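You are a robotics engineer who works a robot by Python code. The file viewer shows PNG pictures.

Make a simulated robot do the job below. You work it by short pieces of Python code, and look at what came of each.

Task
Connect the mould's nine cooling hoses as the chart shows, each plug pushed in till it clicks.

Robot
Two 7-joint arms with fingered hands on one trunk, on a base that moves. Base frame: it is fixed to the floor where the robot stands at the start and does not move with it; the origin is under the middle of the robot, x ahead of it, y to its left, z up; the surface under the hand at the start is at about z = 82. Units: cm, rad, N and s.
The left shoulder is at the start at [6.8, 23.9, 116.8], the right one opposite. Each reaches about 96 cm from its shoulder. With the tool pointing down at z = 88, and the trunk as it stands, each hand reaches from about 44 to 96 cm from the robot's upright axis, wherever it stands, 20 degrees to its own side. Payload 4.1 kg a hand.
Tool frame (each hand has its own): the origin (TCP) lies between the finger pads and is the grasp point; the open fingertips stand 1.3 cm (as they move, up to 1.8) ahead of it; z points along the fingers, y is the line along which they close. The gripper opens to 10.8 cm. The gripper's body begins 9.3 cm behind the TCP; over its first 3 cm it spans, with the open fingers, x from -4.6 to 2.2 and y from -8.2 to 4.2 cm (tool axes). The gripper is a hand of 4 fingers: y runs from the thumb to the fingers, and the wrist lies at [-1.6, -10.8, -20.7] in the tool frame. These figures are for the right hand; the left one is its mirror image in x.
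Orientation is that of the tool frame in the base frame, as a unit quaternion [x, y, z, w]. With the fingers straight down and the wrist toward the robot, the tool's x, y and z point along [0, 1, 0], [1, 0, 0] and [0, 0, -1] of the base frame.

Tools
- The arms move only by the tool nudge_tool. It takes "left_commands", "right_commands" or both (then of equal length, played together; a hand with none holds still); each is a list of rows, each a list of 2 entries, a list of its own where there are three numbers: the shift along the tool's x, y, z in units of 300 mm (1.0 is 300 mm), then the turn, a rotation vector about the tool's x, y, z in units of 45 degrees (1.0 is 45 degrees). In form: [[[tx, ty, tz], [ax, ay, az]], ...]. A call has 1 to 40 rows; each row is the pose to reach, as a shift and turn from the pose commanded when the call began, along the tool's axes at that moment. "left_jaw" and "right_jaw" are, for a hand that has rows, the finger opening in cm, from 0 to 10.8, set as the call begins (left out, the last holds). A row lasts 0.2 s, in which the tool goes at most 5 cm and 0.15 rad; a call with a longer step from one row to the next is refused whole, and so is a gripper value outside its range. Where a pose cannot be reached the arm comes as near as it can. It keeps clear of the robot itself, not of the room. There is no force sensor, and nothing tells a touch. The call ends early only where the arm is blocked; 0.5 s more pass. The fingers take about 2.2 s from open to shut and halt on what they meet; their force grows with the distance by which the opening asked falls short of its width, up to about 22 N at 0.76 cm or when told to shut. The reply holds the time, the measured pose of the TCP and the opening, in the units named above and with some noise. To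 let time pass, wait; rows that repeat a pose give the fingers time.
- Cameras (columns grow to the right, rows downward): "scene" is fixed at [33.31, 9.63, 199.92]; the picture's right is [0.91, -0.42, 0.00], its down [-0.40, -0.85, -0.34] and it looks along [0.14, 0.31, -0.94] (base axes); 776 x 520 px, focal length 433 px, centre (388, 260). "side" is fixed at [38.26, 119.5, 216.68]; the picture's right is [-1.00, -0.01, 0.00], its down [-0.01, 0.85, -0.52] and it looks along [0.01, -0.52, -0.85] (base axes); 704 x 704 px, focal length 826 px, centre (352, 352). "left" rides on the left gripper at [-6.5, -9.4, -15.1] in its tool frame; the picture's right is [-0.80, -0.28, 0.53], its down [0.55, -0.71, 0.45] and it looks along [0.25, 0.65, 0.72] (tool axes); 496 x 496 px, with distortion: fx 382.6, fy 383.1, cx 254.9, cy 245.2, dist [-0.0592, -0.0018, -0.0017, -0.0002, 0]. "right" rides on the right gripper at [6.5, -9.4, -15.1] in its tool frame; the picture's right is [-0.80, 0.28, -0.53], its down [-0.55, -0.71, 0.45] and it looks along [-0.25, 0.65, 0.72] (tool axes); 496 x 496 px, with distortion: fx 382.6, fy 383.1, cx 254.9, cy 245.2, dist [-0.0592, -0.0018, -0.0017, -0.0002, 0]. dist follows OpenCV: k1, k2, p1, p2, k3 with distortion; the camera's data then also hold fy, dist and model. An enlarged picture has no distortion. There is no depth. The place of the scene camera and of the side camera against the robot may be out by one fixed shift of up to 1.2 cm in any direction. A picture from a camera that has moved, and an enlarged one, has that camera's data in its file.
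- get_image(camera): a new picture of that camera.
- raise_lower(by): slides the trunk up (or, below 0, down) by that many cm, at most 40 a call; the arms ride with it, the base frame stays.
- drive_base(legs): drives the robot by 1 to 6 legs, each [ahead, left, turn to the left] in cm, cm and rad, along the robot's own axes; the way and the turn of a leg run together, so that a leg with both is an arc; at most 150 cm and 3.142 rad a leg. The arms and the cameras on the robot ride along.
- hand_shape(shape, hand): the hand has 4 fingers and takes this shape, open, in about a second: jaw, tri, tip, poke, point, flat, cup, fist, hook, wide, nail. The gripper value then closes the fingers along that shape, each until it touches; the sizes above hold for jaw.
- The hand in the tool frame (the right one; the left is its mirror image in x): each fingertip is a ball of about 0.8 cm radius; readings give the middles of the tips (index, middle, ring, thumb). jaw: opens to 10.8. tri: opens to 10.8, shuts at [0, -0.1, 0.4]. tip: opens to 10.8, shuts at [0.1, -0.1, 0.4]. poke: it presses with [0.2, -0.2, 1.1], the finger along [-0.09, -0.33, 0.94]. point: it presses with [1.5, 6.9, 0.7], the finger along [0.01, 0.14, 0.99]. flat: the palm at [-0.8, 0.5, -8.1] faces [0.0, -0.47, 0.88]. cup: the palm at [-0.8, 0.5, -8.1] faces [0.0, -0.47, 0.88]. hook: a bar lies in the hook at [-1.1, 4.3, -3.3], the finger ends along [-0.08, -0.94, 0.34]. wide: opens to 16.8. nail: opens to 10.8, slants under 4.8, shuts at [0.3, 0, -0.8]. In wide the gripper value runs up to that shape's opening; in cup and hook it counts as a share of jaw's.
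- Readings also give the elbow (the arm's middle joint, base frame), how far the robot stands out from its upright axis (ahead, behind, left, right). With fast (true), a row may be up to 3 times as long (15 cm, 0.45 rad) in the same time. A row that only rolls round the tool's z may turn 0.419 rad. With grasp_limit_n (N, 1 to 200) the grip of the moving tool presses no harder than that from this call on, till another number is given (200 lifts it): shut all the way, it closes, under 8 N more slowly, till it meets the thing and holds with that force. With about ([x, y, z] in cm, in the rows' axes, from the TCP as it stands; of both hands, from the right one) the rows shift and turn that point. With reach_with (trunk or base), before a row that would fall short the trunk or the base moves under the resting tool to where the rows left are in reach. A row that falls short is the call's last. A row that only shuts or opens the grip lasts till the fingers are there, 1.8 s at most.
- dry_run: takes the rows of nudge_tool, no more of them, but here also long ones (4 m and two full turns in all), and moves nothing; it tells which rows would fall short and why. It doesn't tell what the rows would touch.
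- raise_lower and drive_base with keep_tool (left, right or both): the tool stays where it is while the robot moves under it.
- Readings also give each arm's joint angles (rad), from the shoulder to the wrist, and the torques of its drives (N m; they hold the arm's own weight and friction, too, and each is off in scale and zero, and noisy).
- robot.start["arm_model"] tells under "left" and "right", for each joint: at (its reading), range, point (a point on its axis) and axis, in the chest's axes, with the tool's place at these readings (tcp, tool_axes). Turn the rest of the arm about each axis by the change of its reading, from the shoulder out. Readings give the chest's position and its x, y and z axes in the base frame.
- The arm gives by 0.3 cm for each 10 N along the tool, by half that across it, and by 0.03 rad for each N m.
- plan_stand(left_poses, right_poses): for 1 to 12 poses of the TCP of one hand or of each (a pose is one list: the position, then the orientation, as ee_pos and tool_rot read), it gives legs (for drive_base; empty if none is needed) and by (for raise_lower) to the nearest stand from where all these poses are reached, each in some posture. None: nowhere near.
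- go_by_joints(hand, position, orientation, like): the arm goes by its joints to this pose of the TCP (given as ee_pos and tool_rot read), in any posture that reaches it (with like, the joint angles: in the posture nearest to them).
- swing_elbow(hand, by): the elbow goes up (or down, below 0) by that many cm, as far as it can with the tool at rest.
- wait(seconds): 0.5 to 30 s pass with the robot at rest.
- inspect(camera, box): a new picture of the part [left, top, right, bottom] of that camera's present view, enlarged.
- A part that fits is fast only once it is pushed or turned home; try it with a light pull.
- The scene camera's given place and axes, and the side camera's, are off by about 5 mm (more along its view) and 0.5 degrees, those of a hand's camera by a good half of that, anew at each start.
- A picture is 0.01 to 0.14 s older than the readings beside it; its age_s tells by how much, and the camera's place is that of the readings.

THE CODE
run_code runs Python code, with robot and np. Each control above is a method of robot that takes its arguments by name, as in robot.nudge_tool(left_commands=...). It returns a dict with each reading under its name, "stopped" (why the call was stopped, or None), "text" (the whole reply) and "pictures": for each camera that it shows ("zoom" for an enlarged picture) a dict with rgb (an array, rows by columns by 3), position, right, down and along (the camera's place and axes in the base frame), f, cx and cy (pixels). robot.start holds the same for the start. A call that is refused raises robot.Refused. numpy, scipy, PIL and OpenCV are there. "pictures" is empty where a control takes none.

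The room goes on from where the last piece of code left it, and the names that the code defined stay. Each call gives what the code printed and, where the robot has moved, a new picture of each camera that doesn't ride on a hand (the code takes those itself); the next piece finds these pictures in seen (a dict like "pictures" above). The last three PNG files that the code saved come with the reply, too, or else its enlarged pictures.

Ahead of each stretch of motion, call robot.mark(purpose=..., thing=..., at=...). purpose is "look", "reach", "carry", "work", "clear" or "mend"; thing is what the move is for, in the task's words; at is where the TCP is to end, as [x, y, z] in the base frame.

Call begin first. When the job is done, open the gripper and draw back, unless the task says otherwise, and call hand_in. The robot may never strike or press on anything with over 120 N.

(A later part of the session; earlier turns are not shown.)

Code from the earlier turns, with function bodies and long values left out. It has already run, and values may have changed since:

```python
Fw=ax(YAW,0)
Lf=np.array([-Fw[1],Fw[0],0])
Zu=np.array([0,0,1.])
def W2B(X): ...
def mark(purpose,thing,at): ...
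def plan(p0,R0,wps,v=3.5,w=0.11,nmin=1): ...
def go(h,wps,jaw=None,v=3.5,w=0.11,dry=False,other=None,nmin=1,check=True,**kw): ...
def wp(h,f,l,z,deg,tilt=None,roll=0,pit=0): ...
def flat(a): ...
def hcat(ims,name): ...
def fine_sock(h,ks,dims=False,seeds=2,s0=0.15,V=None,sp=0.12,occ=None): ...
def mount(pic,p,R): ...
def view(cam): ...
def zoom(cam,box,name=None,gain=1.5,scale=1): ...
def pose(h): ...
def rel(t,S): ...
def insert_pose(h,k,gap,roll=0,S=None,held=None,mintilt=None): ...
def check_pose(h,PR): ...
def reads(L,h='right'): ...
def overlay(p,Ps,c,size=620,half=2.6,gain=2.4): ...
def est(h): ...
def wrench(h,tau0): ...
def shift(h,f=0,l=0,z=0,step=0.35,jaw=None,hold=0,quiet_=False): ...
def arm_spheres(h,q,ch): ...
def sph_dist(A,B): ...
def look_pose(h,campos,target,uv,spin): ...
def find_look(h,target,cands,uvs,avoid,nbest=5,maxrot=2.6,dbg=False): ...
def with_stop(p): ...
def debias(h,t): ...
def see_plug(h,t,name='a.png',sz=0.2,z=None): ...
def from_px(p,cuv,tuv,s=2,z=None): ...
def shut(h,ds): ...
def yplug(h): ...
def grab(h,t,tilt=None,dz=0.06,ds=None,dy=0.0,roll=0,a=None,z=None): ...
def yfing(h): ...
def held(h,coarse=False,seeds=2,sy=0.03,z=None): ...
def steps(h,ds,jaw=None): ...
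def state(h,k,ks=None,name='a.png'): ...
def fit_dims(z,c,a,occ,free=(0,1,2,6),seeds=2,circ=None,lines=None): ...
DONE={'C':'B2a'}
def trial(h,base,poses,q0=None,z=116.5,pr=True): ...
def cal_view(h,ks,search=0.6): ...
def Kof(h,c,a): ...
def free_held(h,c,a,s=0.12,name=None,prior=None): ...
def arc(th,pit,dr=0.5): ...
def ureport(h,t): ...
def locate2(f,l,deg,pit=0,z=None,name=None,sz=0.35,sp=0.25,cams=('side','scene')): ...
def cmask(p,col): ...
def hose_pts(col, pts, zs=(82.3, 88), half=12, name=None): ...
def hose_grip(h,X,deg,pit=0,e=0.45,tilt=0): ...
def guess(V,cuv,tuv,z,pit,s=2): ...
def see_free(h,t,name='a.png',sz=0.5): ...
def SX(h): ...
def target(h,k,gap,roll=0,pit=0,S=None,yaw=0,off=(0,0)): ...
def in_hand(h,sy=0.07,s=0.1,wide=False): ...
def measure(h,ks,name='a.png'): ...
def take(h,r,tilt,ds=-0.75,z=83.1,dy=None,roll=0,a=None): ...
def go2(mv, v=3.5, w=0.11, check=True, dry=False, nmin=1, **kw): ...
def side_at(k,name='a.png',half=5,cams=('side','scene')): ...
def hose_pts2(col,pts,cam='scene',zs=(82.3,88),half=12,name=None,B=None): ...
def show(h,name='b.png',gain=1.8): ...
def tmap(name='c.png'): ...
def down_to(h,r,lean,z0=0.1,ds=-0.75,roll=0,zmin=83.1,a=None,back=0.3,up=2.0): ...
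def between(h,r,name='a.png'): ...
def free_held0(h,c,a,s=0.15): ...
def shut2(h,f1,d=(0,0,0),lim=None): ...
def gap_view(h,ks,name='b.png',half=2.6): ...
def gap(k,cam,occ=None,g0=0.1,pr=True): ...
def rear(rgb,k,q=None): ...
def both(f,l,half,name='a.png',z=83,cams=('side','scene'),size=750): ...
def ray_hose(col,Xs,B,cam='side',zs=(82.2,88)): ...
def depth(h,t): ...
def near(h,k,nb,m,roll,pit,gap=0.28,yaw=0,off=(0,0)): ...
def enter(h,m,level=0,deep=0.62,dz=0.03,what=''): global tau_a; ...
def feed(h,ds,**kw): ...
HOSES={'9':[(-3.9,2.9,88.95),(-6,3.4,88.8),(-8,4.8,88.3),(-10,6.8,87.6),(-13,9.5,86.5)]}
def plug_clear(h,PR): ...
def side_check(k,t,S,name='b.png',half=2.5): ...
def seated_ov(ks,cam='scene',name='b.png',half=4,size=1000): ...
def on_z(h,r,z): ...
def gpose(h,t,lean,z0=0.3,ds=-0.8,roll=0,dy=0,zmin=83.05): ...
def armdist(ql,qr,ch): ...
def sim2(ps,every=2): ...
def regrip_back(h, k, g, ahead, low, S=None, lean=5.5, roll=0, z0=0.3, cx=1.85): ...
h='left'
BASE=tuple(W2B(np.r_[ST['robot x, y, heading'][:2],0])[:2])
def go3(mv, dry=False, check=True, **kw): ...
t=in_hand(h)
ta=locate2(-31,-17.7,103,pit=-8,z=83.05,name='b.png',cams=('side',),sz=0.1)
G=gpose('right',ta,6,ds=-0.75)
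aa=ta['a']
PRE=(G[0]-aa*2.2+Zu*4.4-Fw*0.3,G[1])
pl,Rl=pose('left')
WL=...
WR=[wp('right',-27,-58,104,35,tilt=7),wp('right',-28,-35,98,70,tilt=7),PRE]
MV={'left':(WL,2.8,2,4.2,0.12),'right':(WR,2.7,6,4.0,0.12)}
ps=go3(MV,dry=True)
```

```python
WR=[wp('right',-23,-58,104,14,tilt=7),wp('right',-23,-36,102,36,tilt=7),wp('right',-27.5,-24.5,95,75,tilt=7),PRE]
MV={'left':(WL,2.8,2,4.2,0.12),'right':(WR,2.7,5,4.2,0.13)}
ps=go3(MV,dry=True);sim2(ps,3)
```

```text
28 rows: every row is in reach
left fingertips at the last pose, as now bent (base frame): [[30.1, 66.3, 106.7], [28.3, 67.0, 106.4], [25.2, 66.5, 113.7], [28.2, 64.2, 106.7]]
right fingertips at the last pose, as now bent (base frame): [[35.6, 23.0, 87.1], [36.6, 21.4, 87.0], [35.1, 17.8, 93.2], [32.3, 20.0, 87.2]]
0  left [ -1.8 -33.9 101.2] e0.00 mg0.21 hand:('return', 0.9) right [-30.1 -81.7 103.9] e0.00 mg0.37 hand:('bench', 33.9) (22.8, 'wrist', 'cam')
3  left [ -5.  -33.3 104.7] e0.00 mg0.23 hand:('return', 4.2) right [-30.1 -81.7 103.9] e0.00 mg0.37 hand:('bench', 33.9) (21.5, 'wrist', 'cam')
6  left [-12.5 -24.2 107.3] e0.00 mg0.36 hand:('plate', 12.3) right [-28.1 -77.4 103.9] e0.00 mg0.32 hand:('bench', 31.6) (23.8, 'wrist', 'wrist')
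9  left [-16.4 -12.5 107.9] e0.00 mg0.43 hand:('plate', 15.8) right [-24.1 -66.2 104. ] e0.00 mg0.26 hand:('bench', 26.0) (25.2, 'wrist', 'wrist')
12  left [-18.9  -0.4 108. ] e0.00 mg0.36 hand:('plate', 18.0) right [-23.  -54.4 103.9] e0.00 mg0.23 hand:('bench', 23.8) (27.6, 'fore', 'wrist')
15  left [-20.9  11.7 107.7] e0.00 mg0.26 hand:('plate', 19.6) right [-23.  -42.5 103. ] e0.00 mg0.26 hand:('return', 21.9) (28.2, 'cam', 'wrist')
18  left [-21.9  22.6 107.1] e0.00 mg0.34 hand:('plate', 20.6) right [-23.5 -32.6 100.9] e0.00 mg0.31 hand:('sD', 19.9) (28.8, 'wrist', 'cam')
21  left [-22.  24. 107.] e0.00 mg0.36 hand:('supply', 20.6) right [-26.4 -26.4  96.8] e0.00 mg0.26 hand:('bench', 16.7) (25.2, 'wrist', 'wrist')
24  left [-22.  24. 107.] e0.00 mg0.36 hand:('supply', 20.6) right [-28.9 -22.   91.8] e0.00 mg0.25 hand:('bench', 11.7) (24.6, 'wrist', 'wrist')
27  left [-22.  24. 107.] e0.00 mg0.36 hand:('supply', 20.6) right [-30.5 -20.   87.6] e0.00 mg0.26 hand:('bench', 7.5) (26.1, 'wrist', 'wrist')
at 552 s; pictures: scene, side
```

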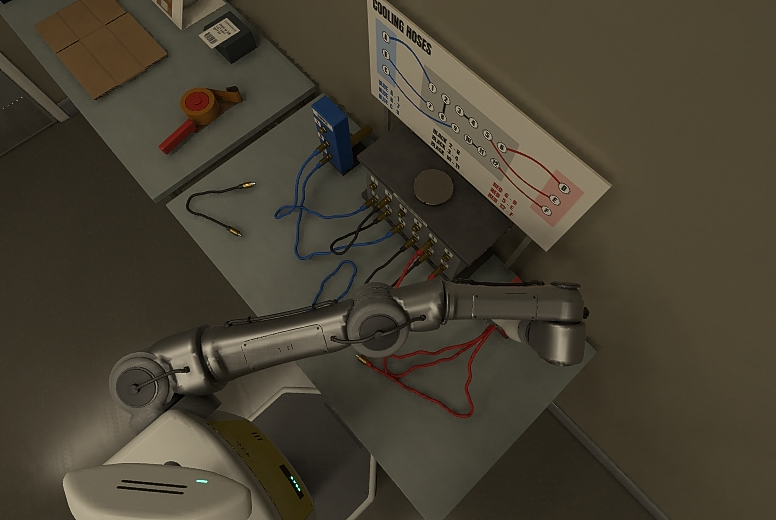

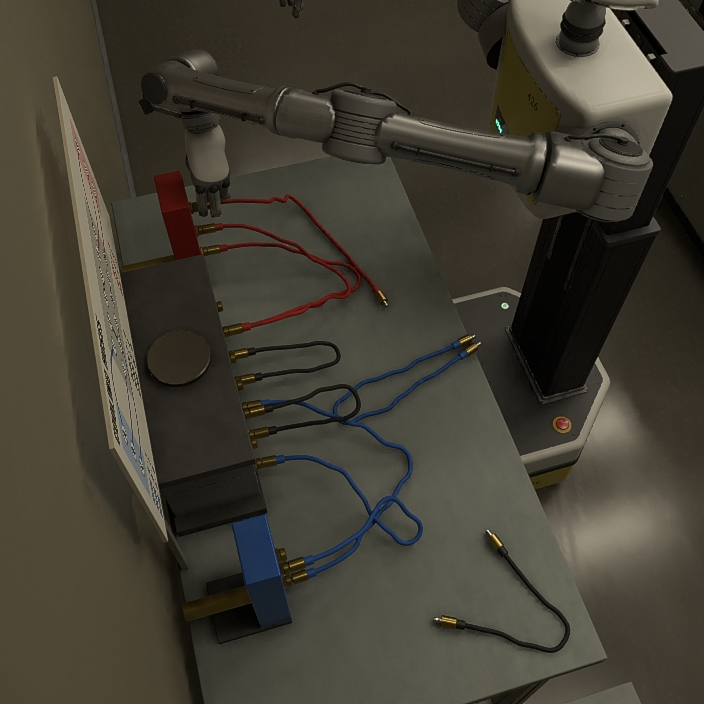

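```python
mark('reach','second plug of the red hose 6-D',PRE[0])
go3(MV,check=False)
h='right';r=see_free(h,ta,sz=0.1);V=show(h);side_at('D',name='c.png',half=4)
```

```text
left n=28 at [-22.962  23.848 107.001] err [-0.962 -0.152  0.001] rot [-0.003 -0.001  0.001] w 2.92
right n=28 at [-30.249 -20.232  87.442] err [ 0.216 -0.236 -0.173] rot [-0.005 -0.003 -0.01 ] w 2.64
  seen q 0.80:  in tool: c [2.744 0.085 4.923] tilt 6.0 yaw 0.0 | bench [-30.792 -17.062  82.813] hd 101.3 pitch -0.3
at 559 s; pictures: scene, side, a.png, b.png, c.png
```

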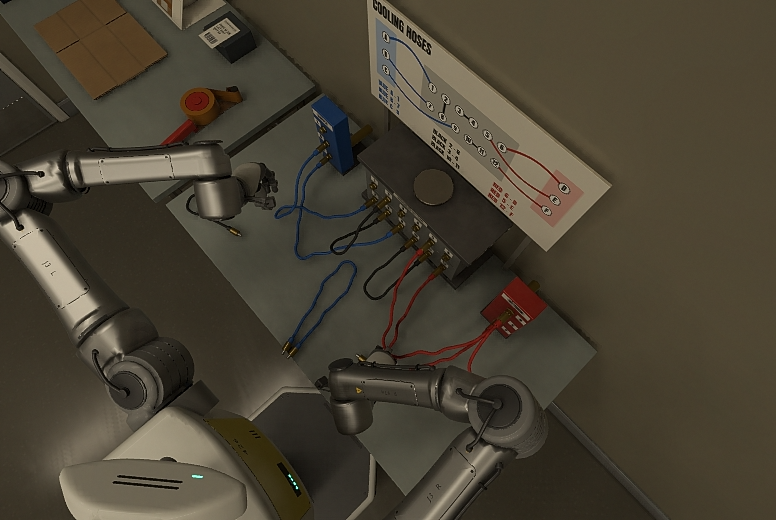

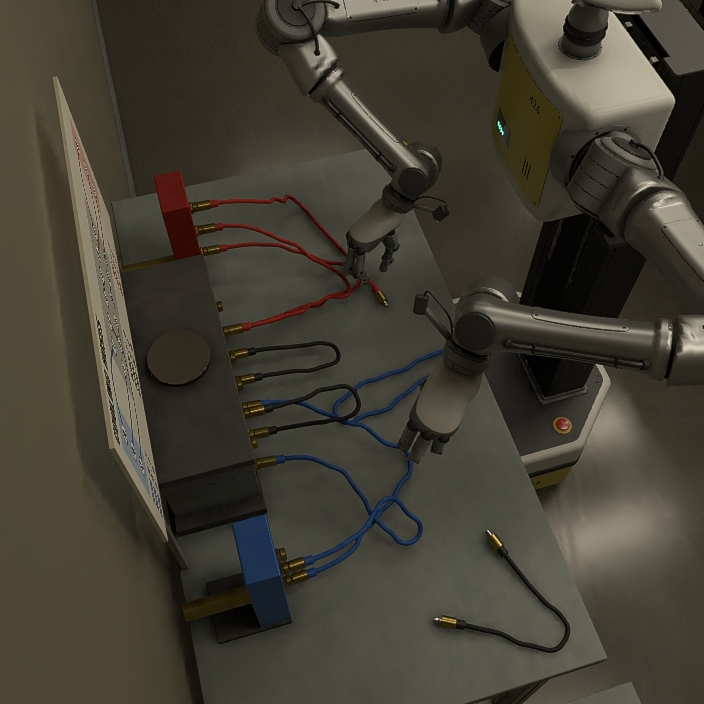

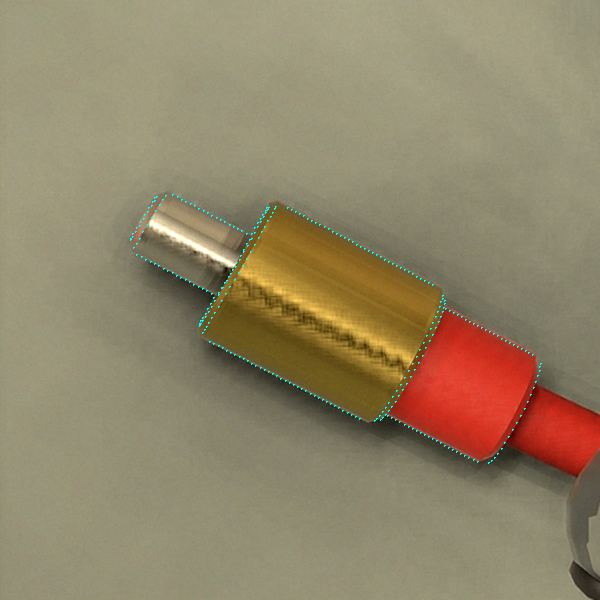

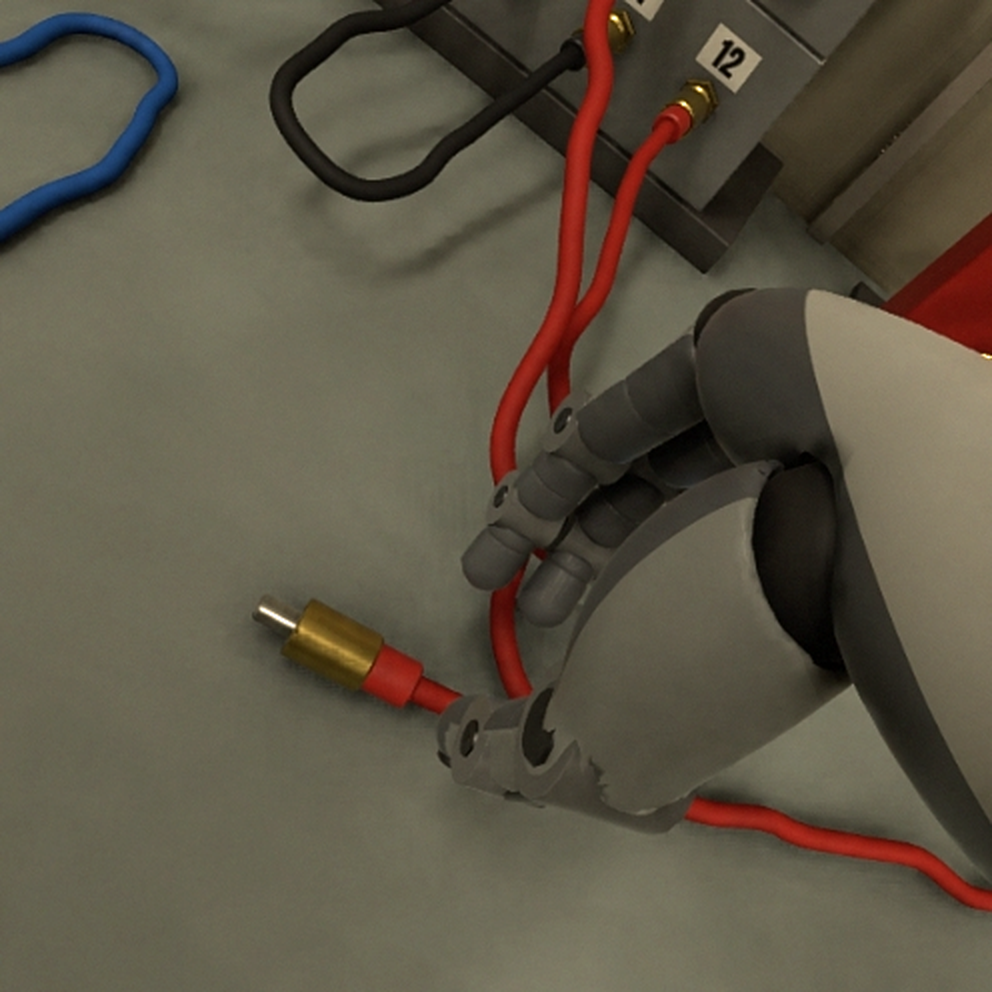

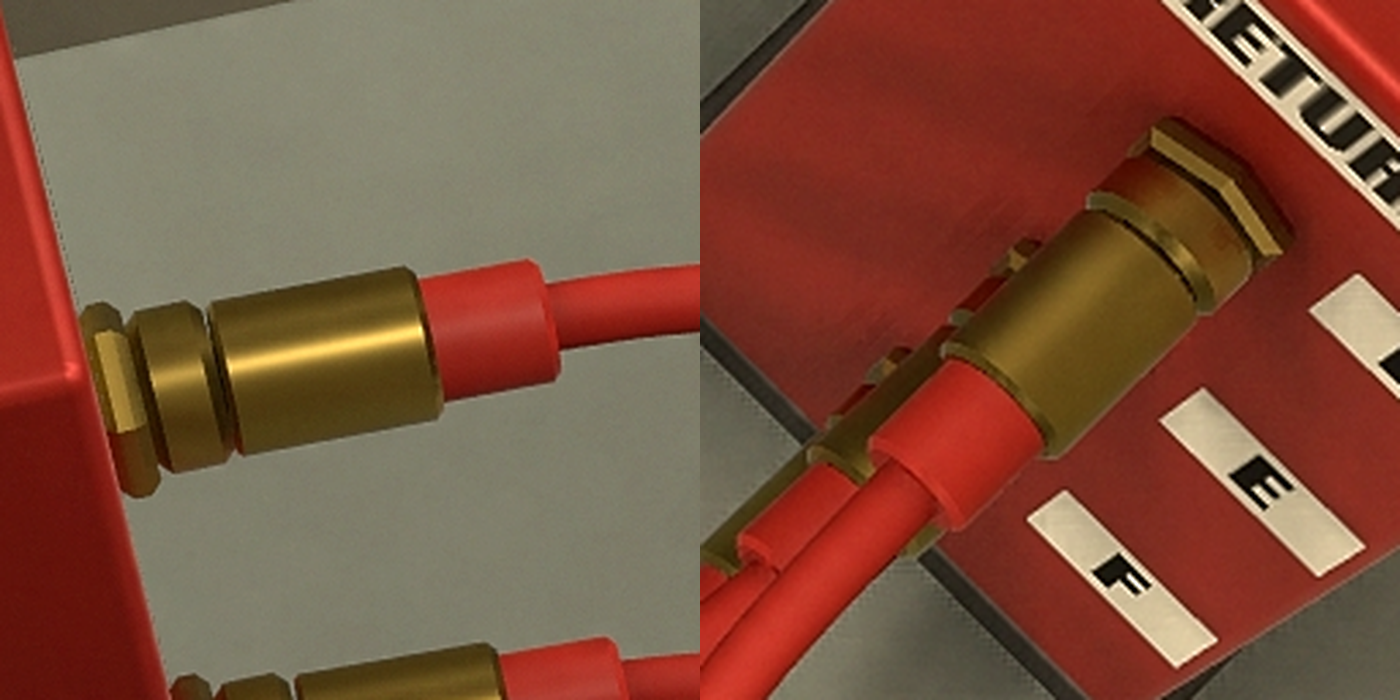

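```python
mark('reach','second plug of the red hose 6-D',gpose(h,r,6,ds=-0.75)[0])
f1=down_to(h,r,6,z0=0.25,ds=-0.75,zmin=82.95,back=0.3,up=1.8)
```

```text
right n=5 at [-30.517 -17.559  83.306] err [0.173 0.273 0.24 ] rot [ 0.    -0.01   0.012] w 2.71
  force [-2.1 -0.2 -6.1]
  free q 0.73 w 2.71  in tool: c [ 0.64  -0.057  0.445] tilt 6.3 yaw 0.4 | bench [-30.71  -16.904  82.927] hd 101.6 pitch -0.6
  axis at the thumb (y,z) [-0.061  0.374] s -0.64 tips below the axis (index, middle, thumb) [ 0.051  0.148 -0.069] tips y [ 2.06  2.05 -2.27]
at 561 s; pictures: scene, side, a.png
```

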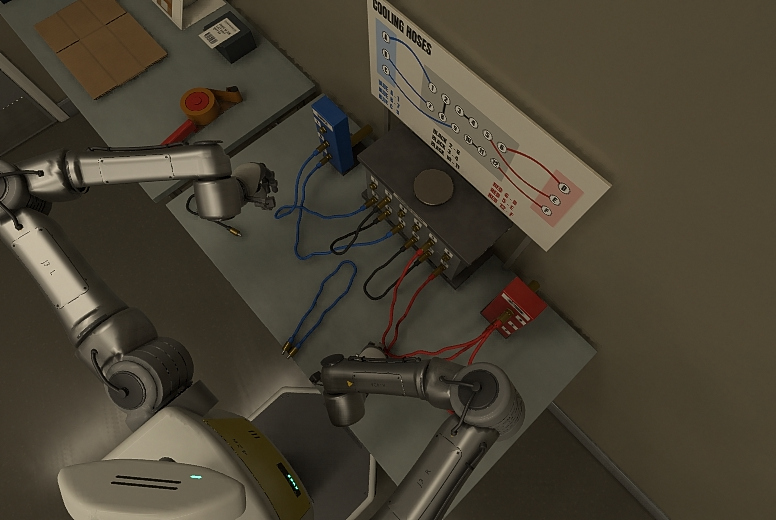

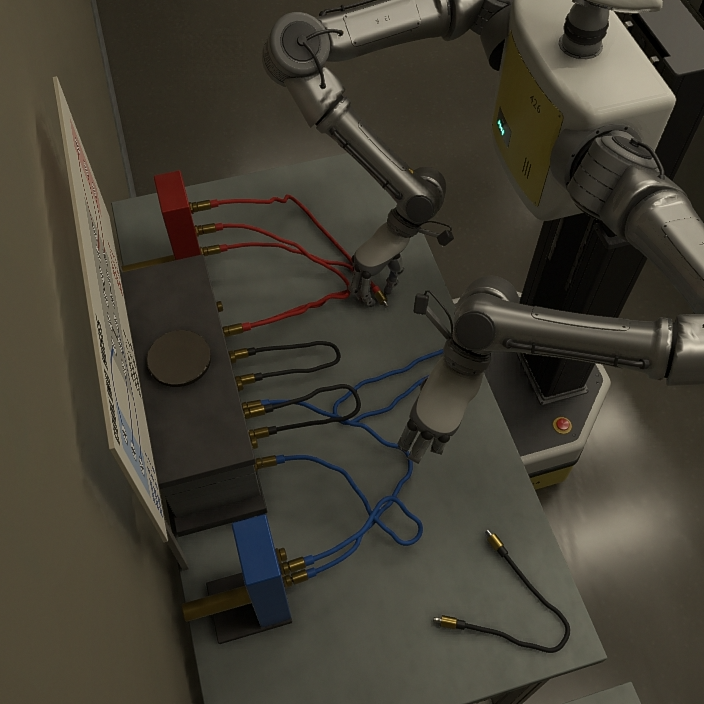

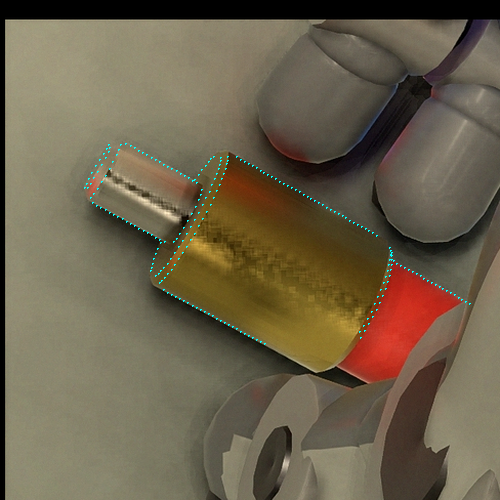

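```python
t=shut2(h,f1,d=(-0.1,-0.05,0.02),lim=200)
HOSES['5']=[(-3.8,-8.25,97),(-10,-9.8,95.3),(-15,-12.5,92),(-21,-16,89),(-25,-19,87)]
p,R=pose(h);P=target(h,'6',1.5,10,3.5,off=(0,0.45));print(W2B(P[0]))
W=[wp(h,-31.3,-17,88,90,tilt=7),wp(h,-28,-16,96.5,60,tilt=9),wp(h,-17,-15.5,99.5,20,tilt=10,roll=6),P]
n,fn=plan(p,R,W,4.0,0.135,1);ps={h:fn(n)};sim2(ps,2)
print([plug_clear(h,PR) for PR in ps[h]])
go(h,W,v=4.0,w=0.135,dry=True)
```

```text
shut: force [-0.   0.1 -0.3] [[0.92, 1.31, 0.38], [-0.99, 1.15, 0.43], [-2.71, -0.84, -5.98], [-0.18, -1.87, 0.29]]
  t 562.2 held q 0.67 K 0.28 w 1.40  in tool: c [ 0.714 -0.053  0.393] tilt 7.1 yaw -1.8 | bench [-30.74  -16.879  82.929] hd 103.7 pitch -1.4
  tips below the axis [-0.039  0.249  0.008]
[ -4.67  -13.844  97.52 ]
0  right [-30.8 -17.4  84.5] e0.00 mg0.35 hand:('bench', 4.4) (24.6, 'wrist', 'wrist')
2  right [-31.2 -16.8  89.6] e0.00 mg0.34 hand:('bench', 9.5) (20.2, 'wrist', 'wrist')
4  right [-29.6 -16.3  94.4] e0.00 mg0.34 hand:('bench', 14.4) (15.9, 'wrist', 'wrist')
6  right [-27.2 -15.9  97.1] e0.00 mg0.25 hand:('bench', 17.0) (14.0, 'wrist', 'wrist')
8  right [-23.6 -15.8  98.6] e0.00 mg0.21 hand:('bench', 18.4) (15.1, 'cam', 'wrist')
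10  right [-18.9 -15.6  99.4] e0.00 mg0.18 hand:('s6', 16.5) (15.2, 'wrist', 'wrist')
12  right [-12.3 -15.   99.1] e0.00 mg0.19 hand:('s6', 10.7) (14.7, 'cam', 'wrist')
14  right [ -5.9 -14.   97.8] e0.00 mg0.22 hand:('s6', 4.9) (16.4, 'cam', 'wrist')
15  right [ -4.7 -13.8  97.5] e0.00 mg0.22 hand:('s6', 3.7) (17.2, 'cam', 'wrist')
[{'h5': 0.7}, {'h5': 2.2}, {}, {}, {}, {}, {}, {}, {}, {}, {}, {}, {}, {'h5': 2.4}, {'h5': 2.0}, {'p5': 1.8, 'h5': 1.8}]
16 rows: every row is in reach
right fingertips at the last pose, as now bent (base frame): [[58.2, 33.2, 96.7], [56.4, 32.8, 96.6], [53.4, 32.9, 103.1], [56.6, 35.6, 97.3]]
at 563 s; pictures: scene, side, a.png
```

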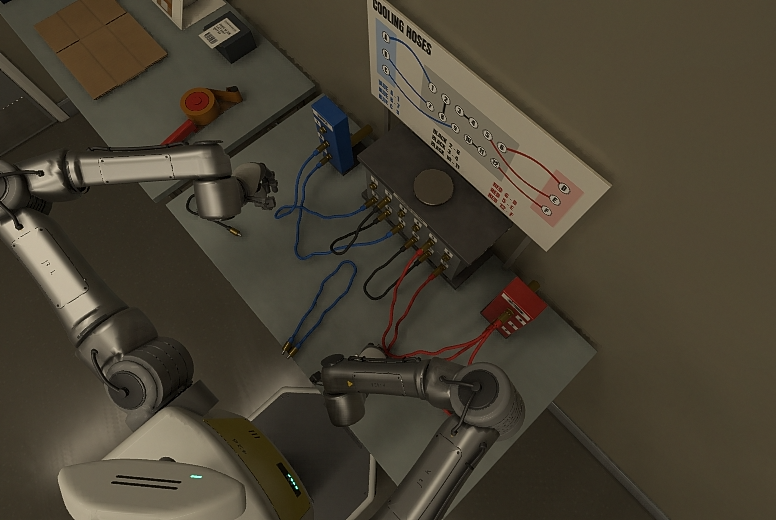

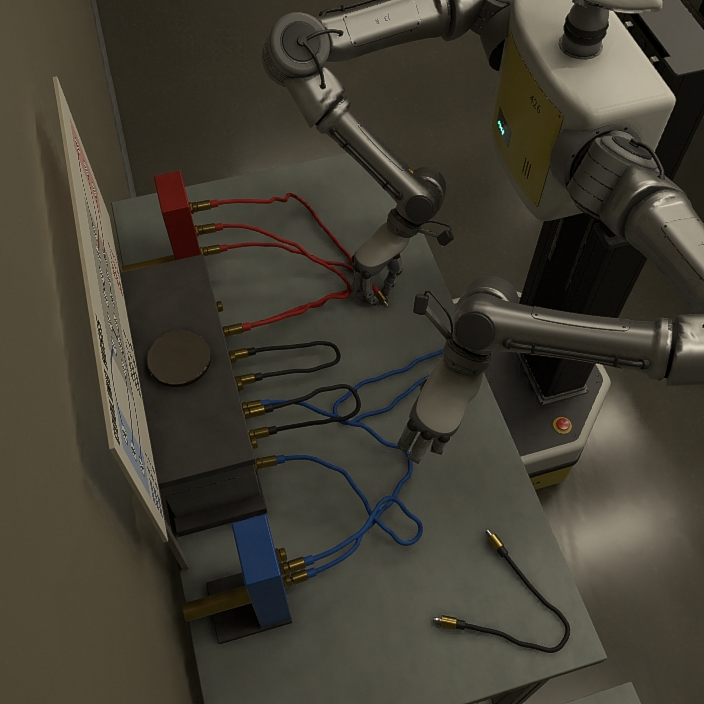

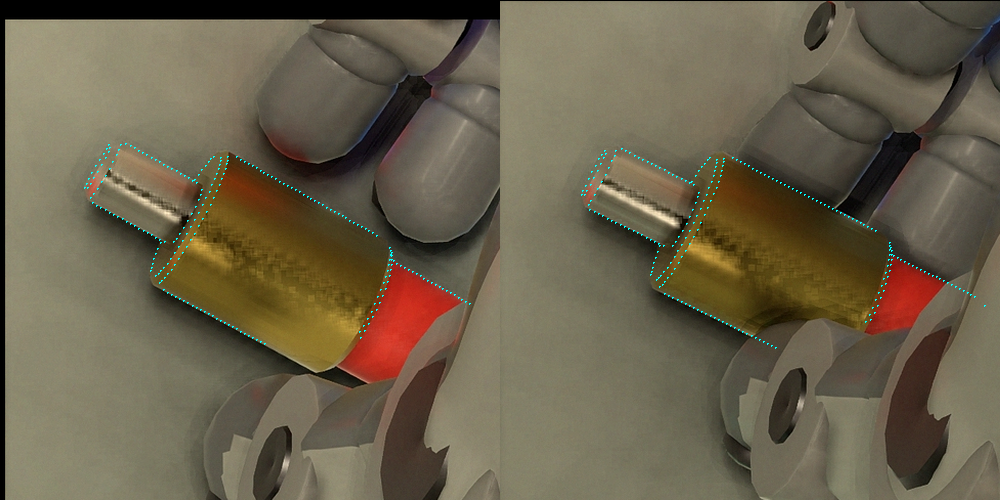

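```python
mark('carry','red hose plug to socket 6',P[0])
go(h,W,v=4.0,w=0.135,check=False)
m=measure(h,['6','5']);depth(h,m['t']);tmap()
```

```text
right n=16 at [ -4.677 -14.288  97.292] err [-0.007 -0.444 -0.228] rot [-0.001  0.005 -0.005] w 1.1
  sock ['6', '5'] d(f,l,z) [-0.164 -0.009  0.022]  q 0.76
  t 566.2 held q 0.79 K 0.18 w 1.10  in tool: c [0.717 0.015 0.454] tilt 5.2 yaw -2.3 | bench [ -3.891 -14.268  96.972] hd -0.1 pitch 5.2
  pin tip from the mouth: f -1.34 l -0.50 z 0.20 | yaw -0.1 pitch 5.2
  tips below the axis [-0.092 -0.016 -0.126] [[0.92, 1.31, 0.38], [-1.02, 1.29, 0.28], [-0.03, -1.48, 0.26]]
at 566 s; pictures: scene, side, a.png, c.png
```

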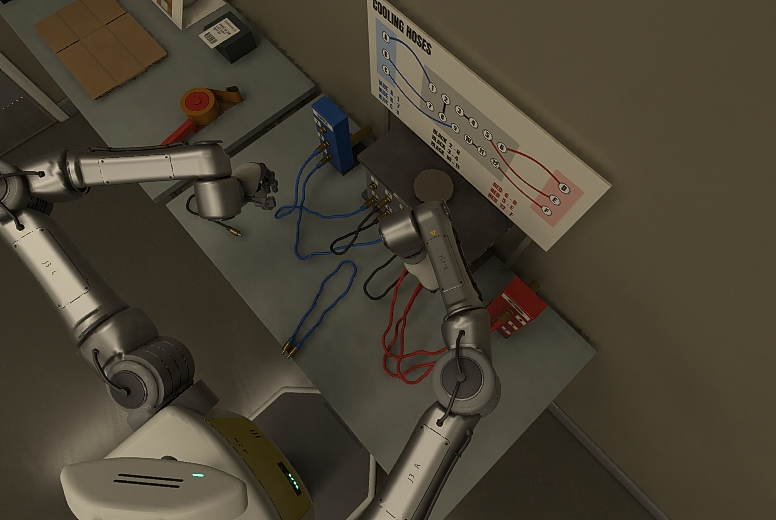

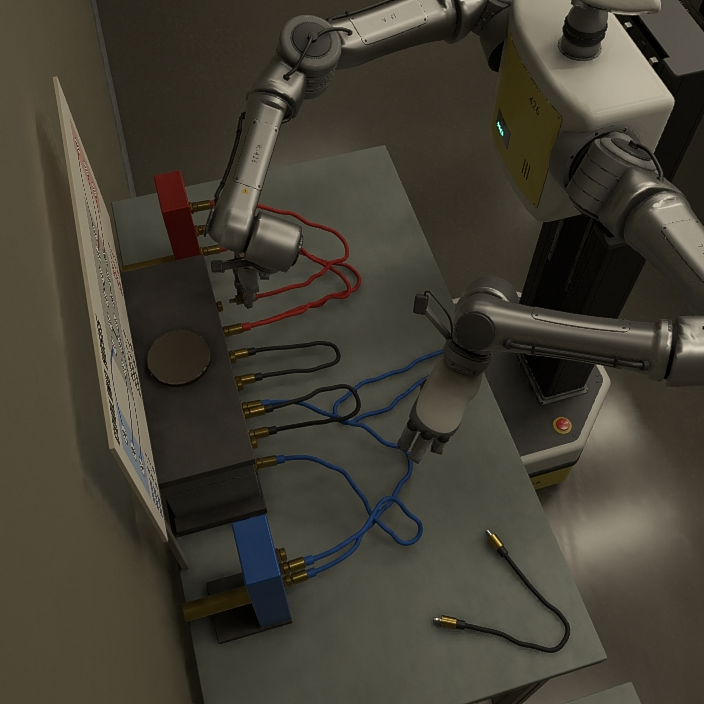

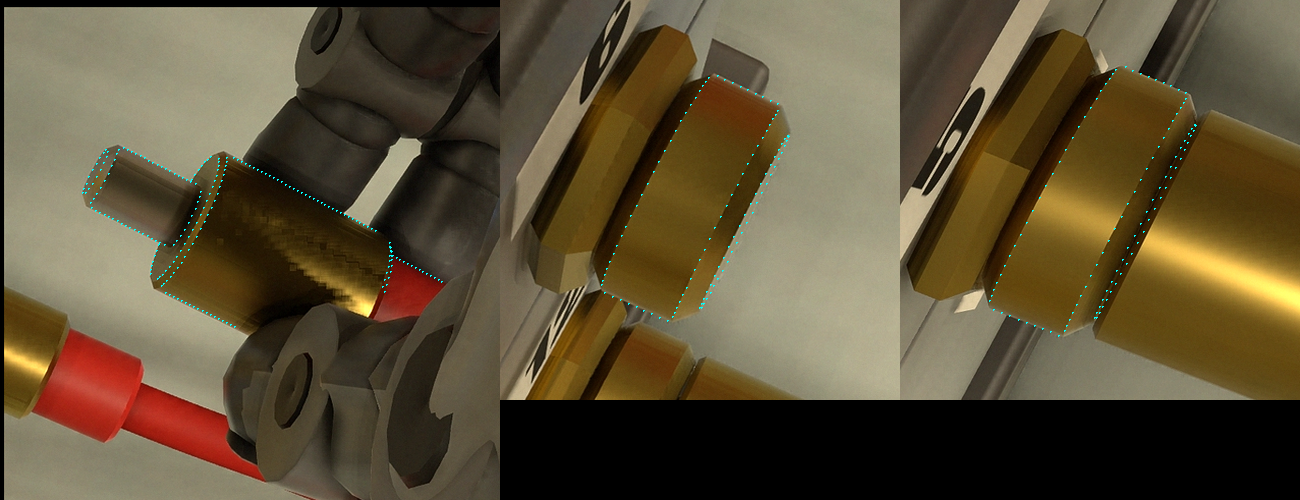

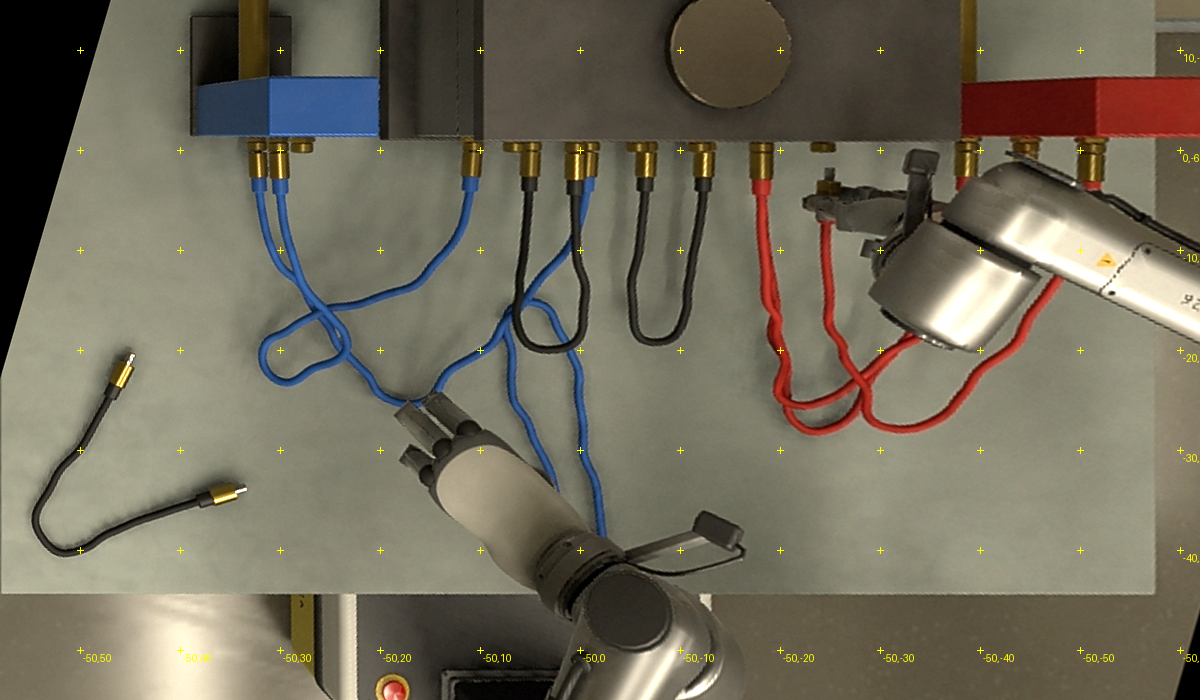

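```python
m=near(h,'6','5',m,10,4.5)
```

```text
right n=1 at [ -3.52  -13.759  97.153] err [0.099 0.035 0.019] rot [ 0.006  0.001 -0.001] w 1.1
  sock ['6', '5'] d(f,l,z) [-0.144 -0.014  0.038]  q 0.80
  t 567.1 held q 0.81 K 0.21 w 1.10  in tool: c [0.71  0.037 0.49 ] tilt 5.0 yaw -2.6 | bench [ -2.738 -13.751  96.784] hd 0.2 pitch 4.7
  pin tip from the mouth: f -0.20 l 0.03 z -0.03 | yaw 0.2 pitch 4.7
  tips below the axis [-0.129 -0.058 -0.165] [[0.92, 1.31, 0.38], [-1.02, 1.29, 0.28], [-0.03, -1.48, 0.26]]
at 567 s; pictures: scene, side, a.png
```

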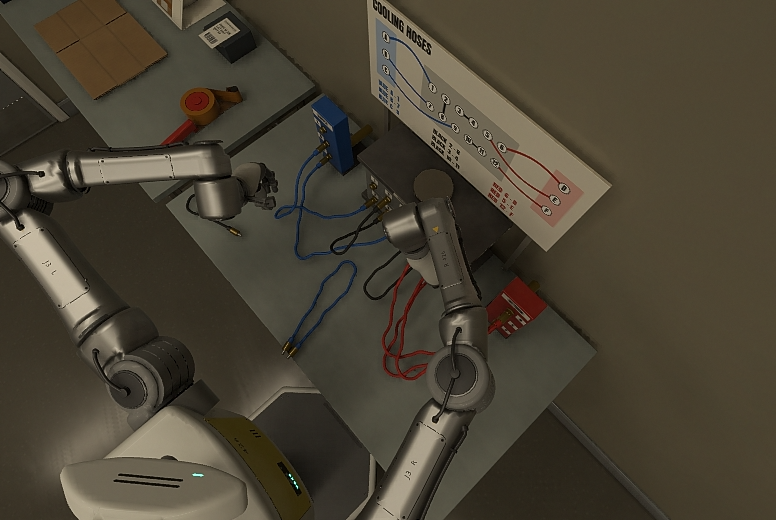

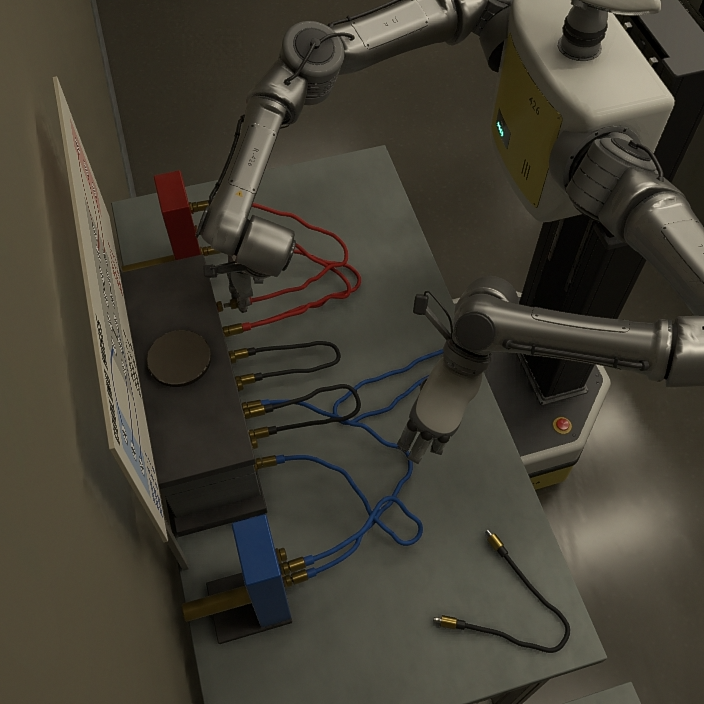

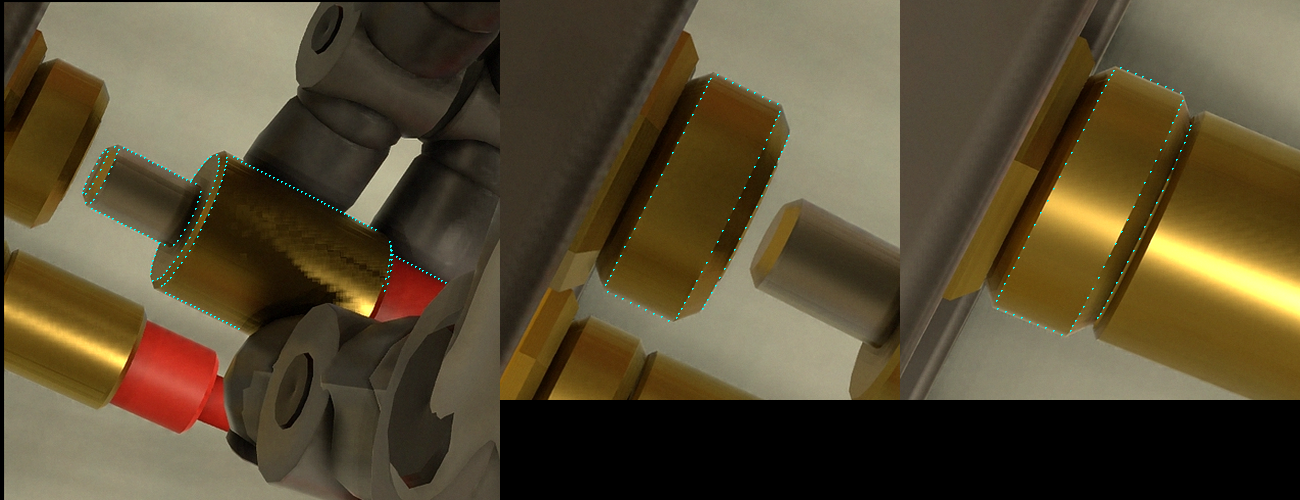

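```python
enter(h,m,level=2.5,what='red hose plug into socket 6')
t=in_hand(h);depth(h,t);rel(t,m['S']);hcat([t['ov']],'b.png');side_at('6',name='a.png',half=3.5,cams=('side',))
```

```text
feed: asked [ 0.833 -0.034  0.196] went [0.68  0.023 0.219] force change [ 4.5  0.6 -1.3] total [ 4.5  0.6 -1.3] w 1.09
  t 568.2 held q 0.74 K 0.26 w 1.09  in tool: c [0.668 0.012 0.458] tilt 5.6 yaw -1.7 | bench [ -2.138 -13.666  97.049] hd -0.4 pitch 1.4
  tips below the axis [ 0.072 -0.052 -0.129] [[0.77, 1.24, 0.54], [-0.92, 1.1, 0.25], [-0.03, -1.48, 0.26]]
  pin tip from the mouth: f 0.41 l 0.09 z 0.10 | yaw -0.4 pitch 1.4
at 568 s; pictures: scene, side, b.png, a.png
```

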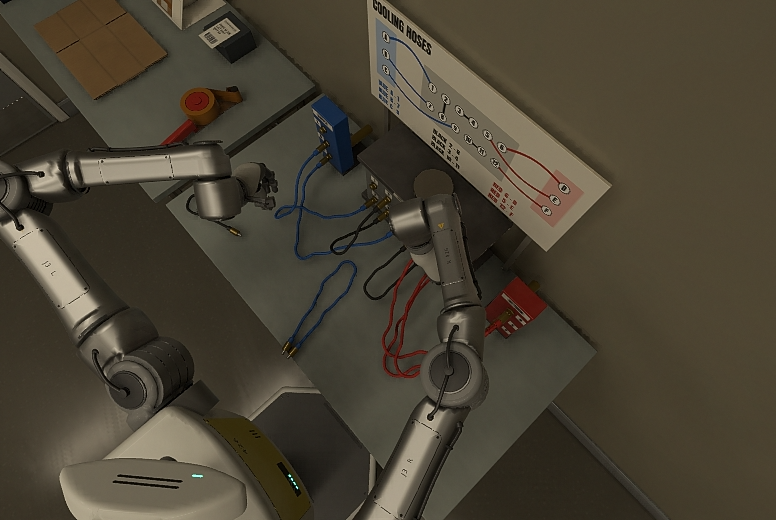

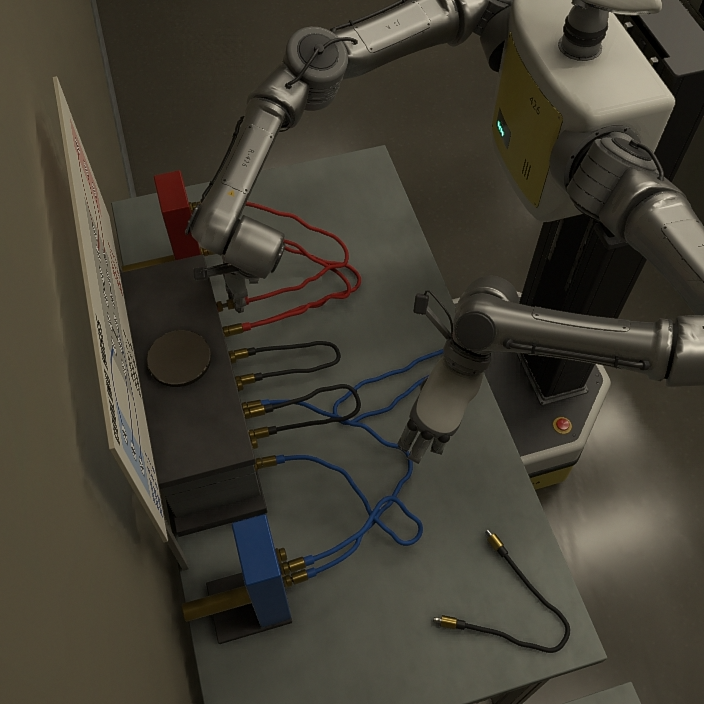

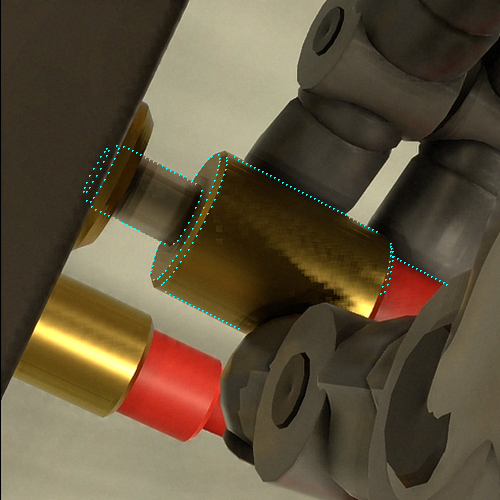

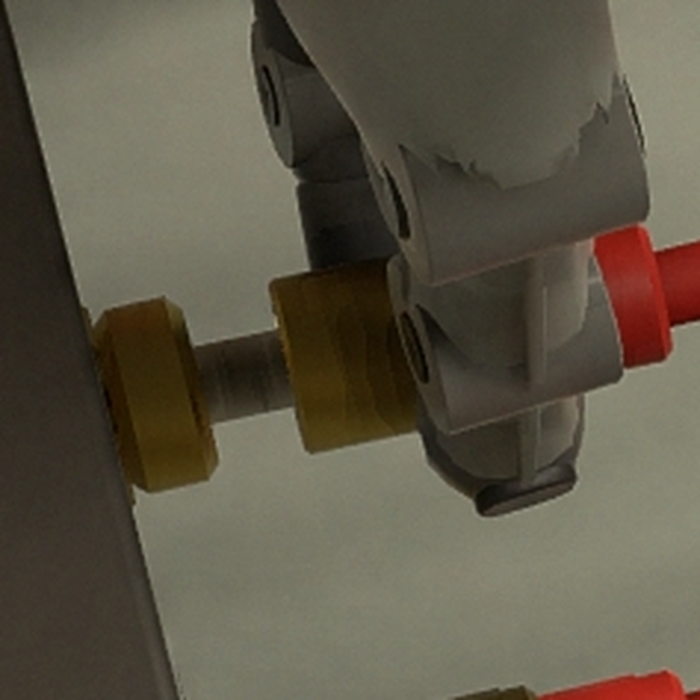

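```python
feed(h,[(0.4,0,0,.7),(0.8,0,0,1.3),(1.15,0,0,1.5),(1.45,0,0,1.5)])
side_at('6',name='a.png',half=3.5,cams=('side',))
```

```text
feed: asked [ 1.459 -0.     0.082] went [ 0.993 -0.085  0.051] force change [13.1  3.9  0.5] total [17.7  4.3 -0.6] w 1.13
at 570 s; pictures: scene, side, a.png
```

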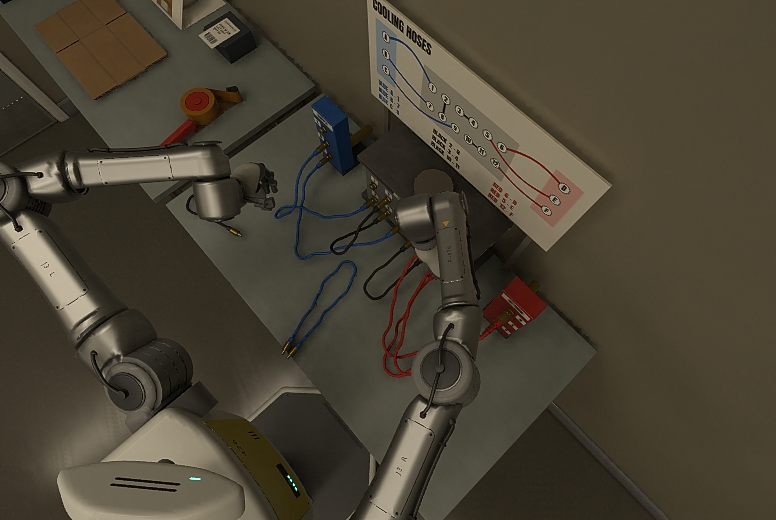

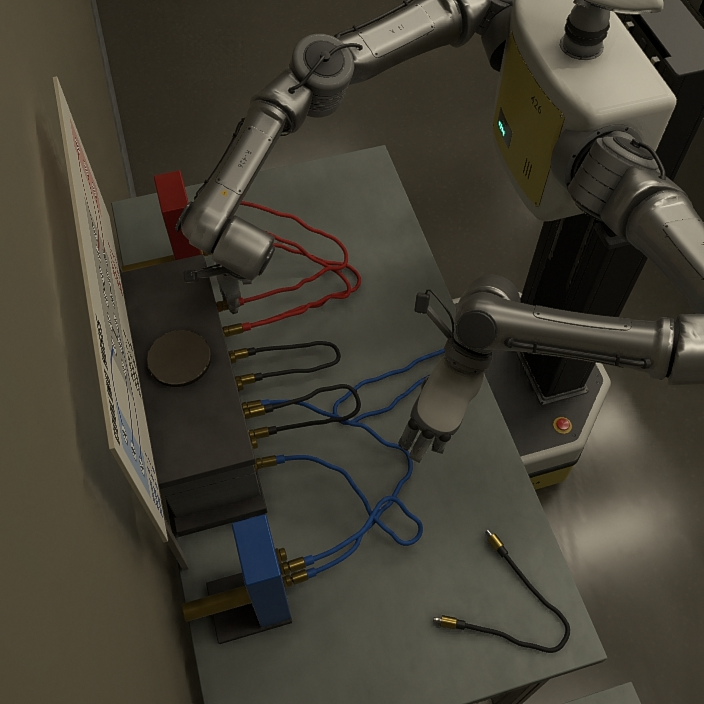

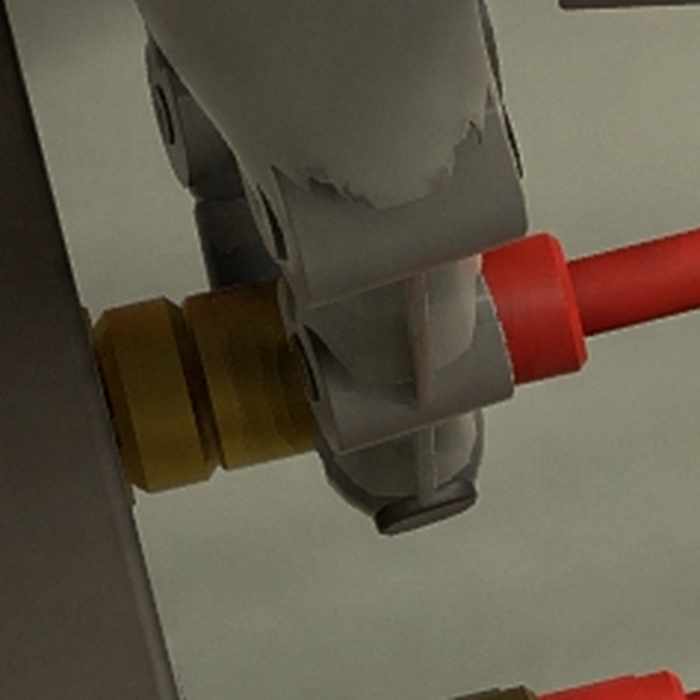

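```python
mark('work','light pull on the red hose plug in socket 6',pose(h)[0]-Fw*0.1)
feed(h,[(-0.5,0,0),(-1.0,0,0)])
side_at('6',name='a.png',half=3.5,cams=('side',));DONE['6']='R1a'
both(-30,3,18,name='b.png',size=900)
tα=locate2(-43.7,-0.7,-163,cams=('scene',),sz=0.05);tβ=locate2(-43.3,-2.8,-170,cams=('scene',),sz=0.05)
kL=locate2(-22.3,46,-25,sz=0.1);kR=locate2(-34.3,35.7,-80,sz=0.1,name='c.png')
```

```text
feed: asked [-1.  0.  0.] went [-0.017  0.07   0.018] force change [-25.9  -6.8   1.5] total [-8.3 -2.2  0.7] w 1.1
[-43.511  -0.725  82.932] hd -160.7 pitch 0.2 inl 63 [98]
[-43.121  -2.903  82.933] hd -170.1 pitch 0.2 inl 64 [98]
[-22.293  46.043  82.919] hd -28.1 pitch -5.5 inl 45 [92, 12]
[-34.218  35.912  82.861] hd -72.4 pitch 0.3 inl 102 [90, 90]
at 571 s; pictures: scene, side, a.png, b.png, c.png
```

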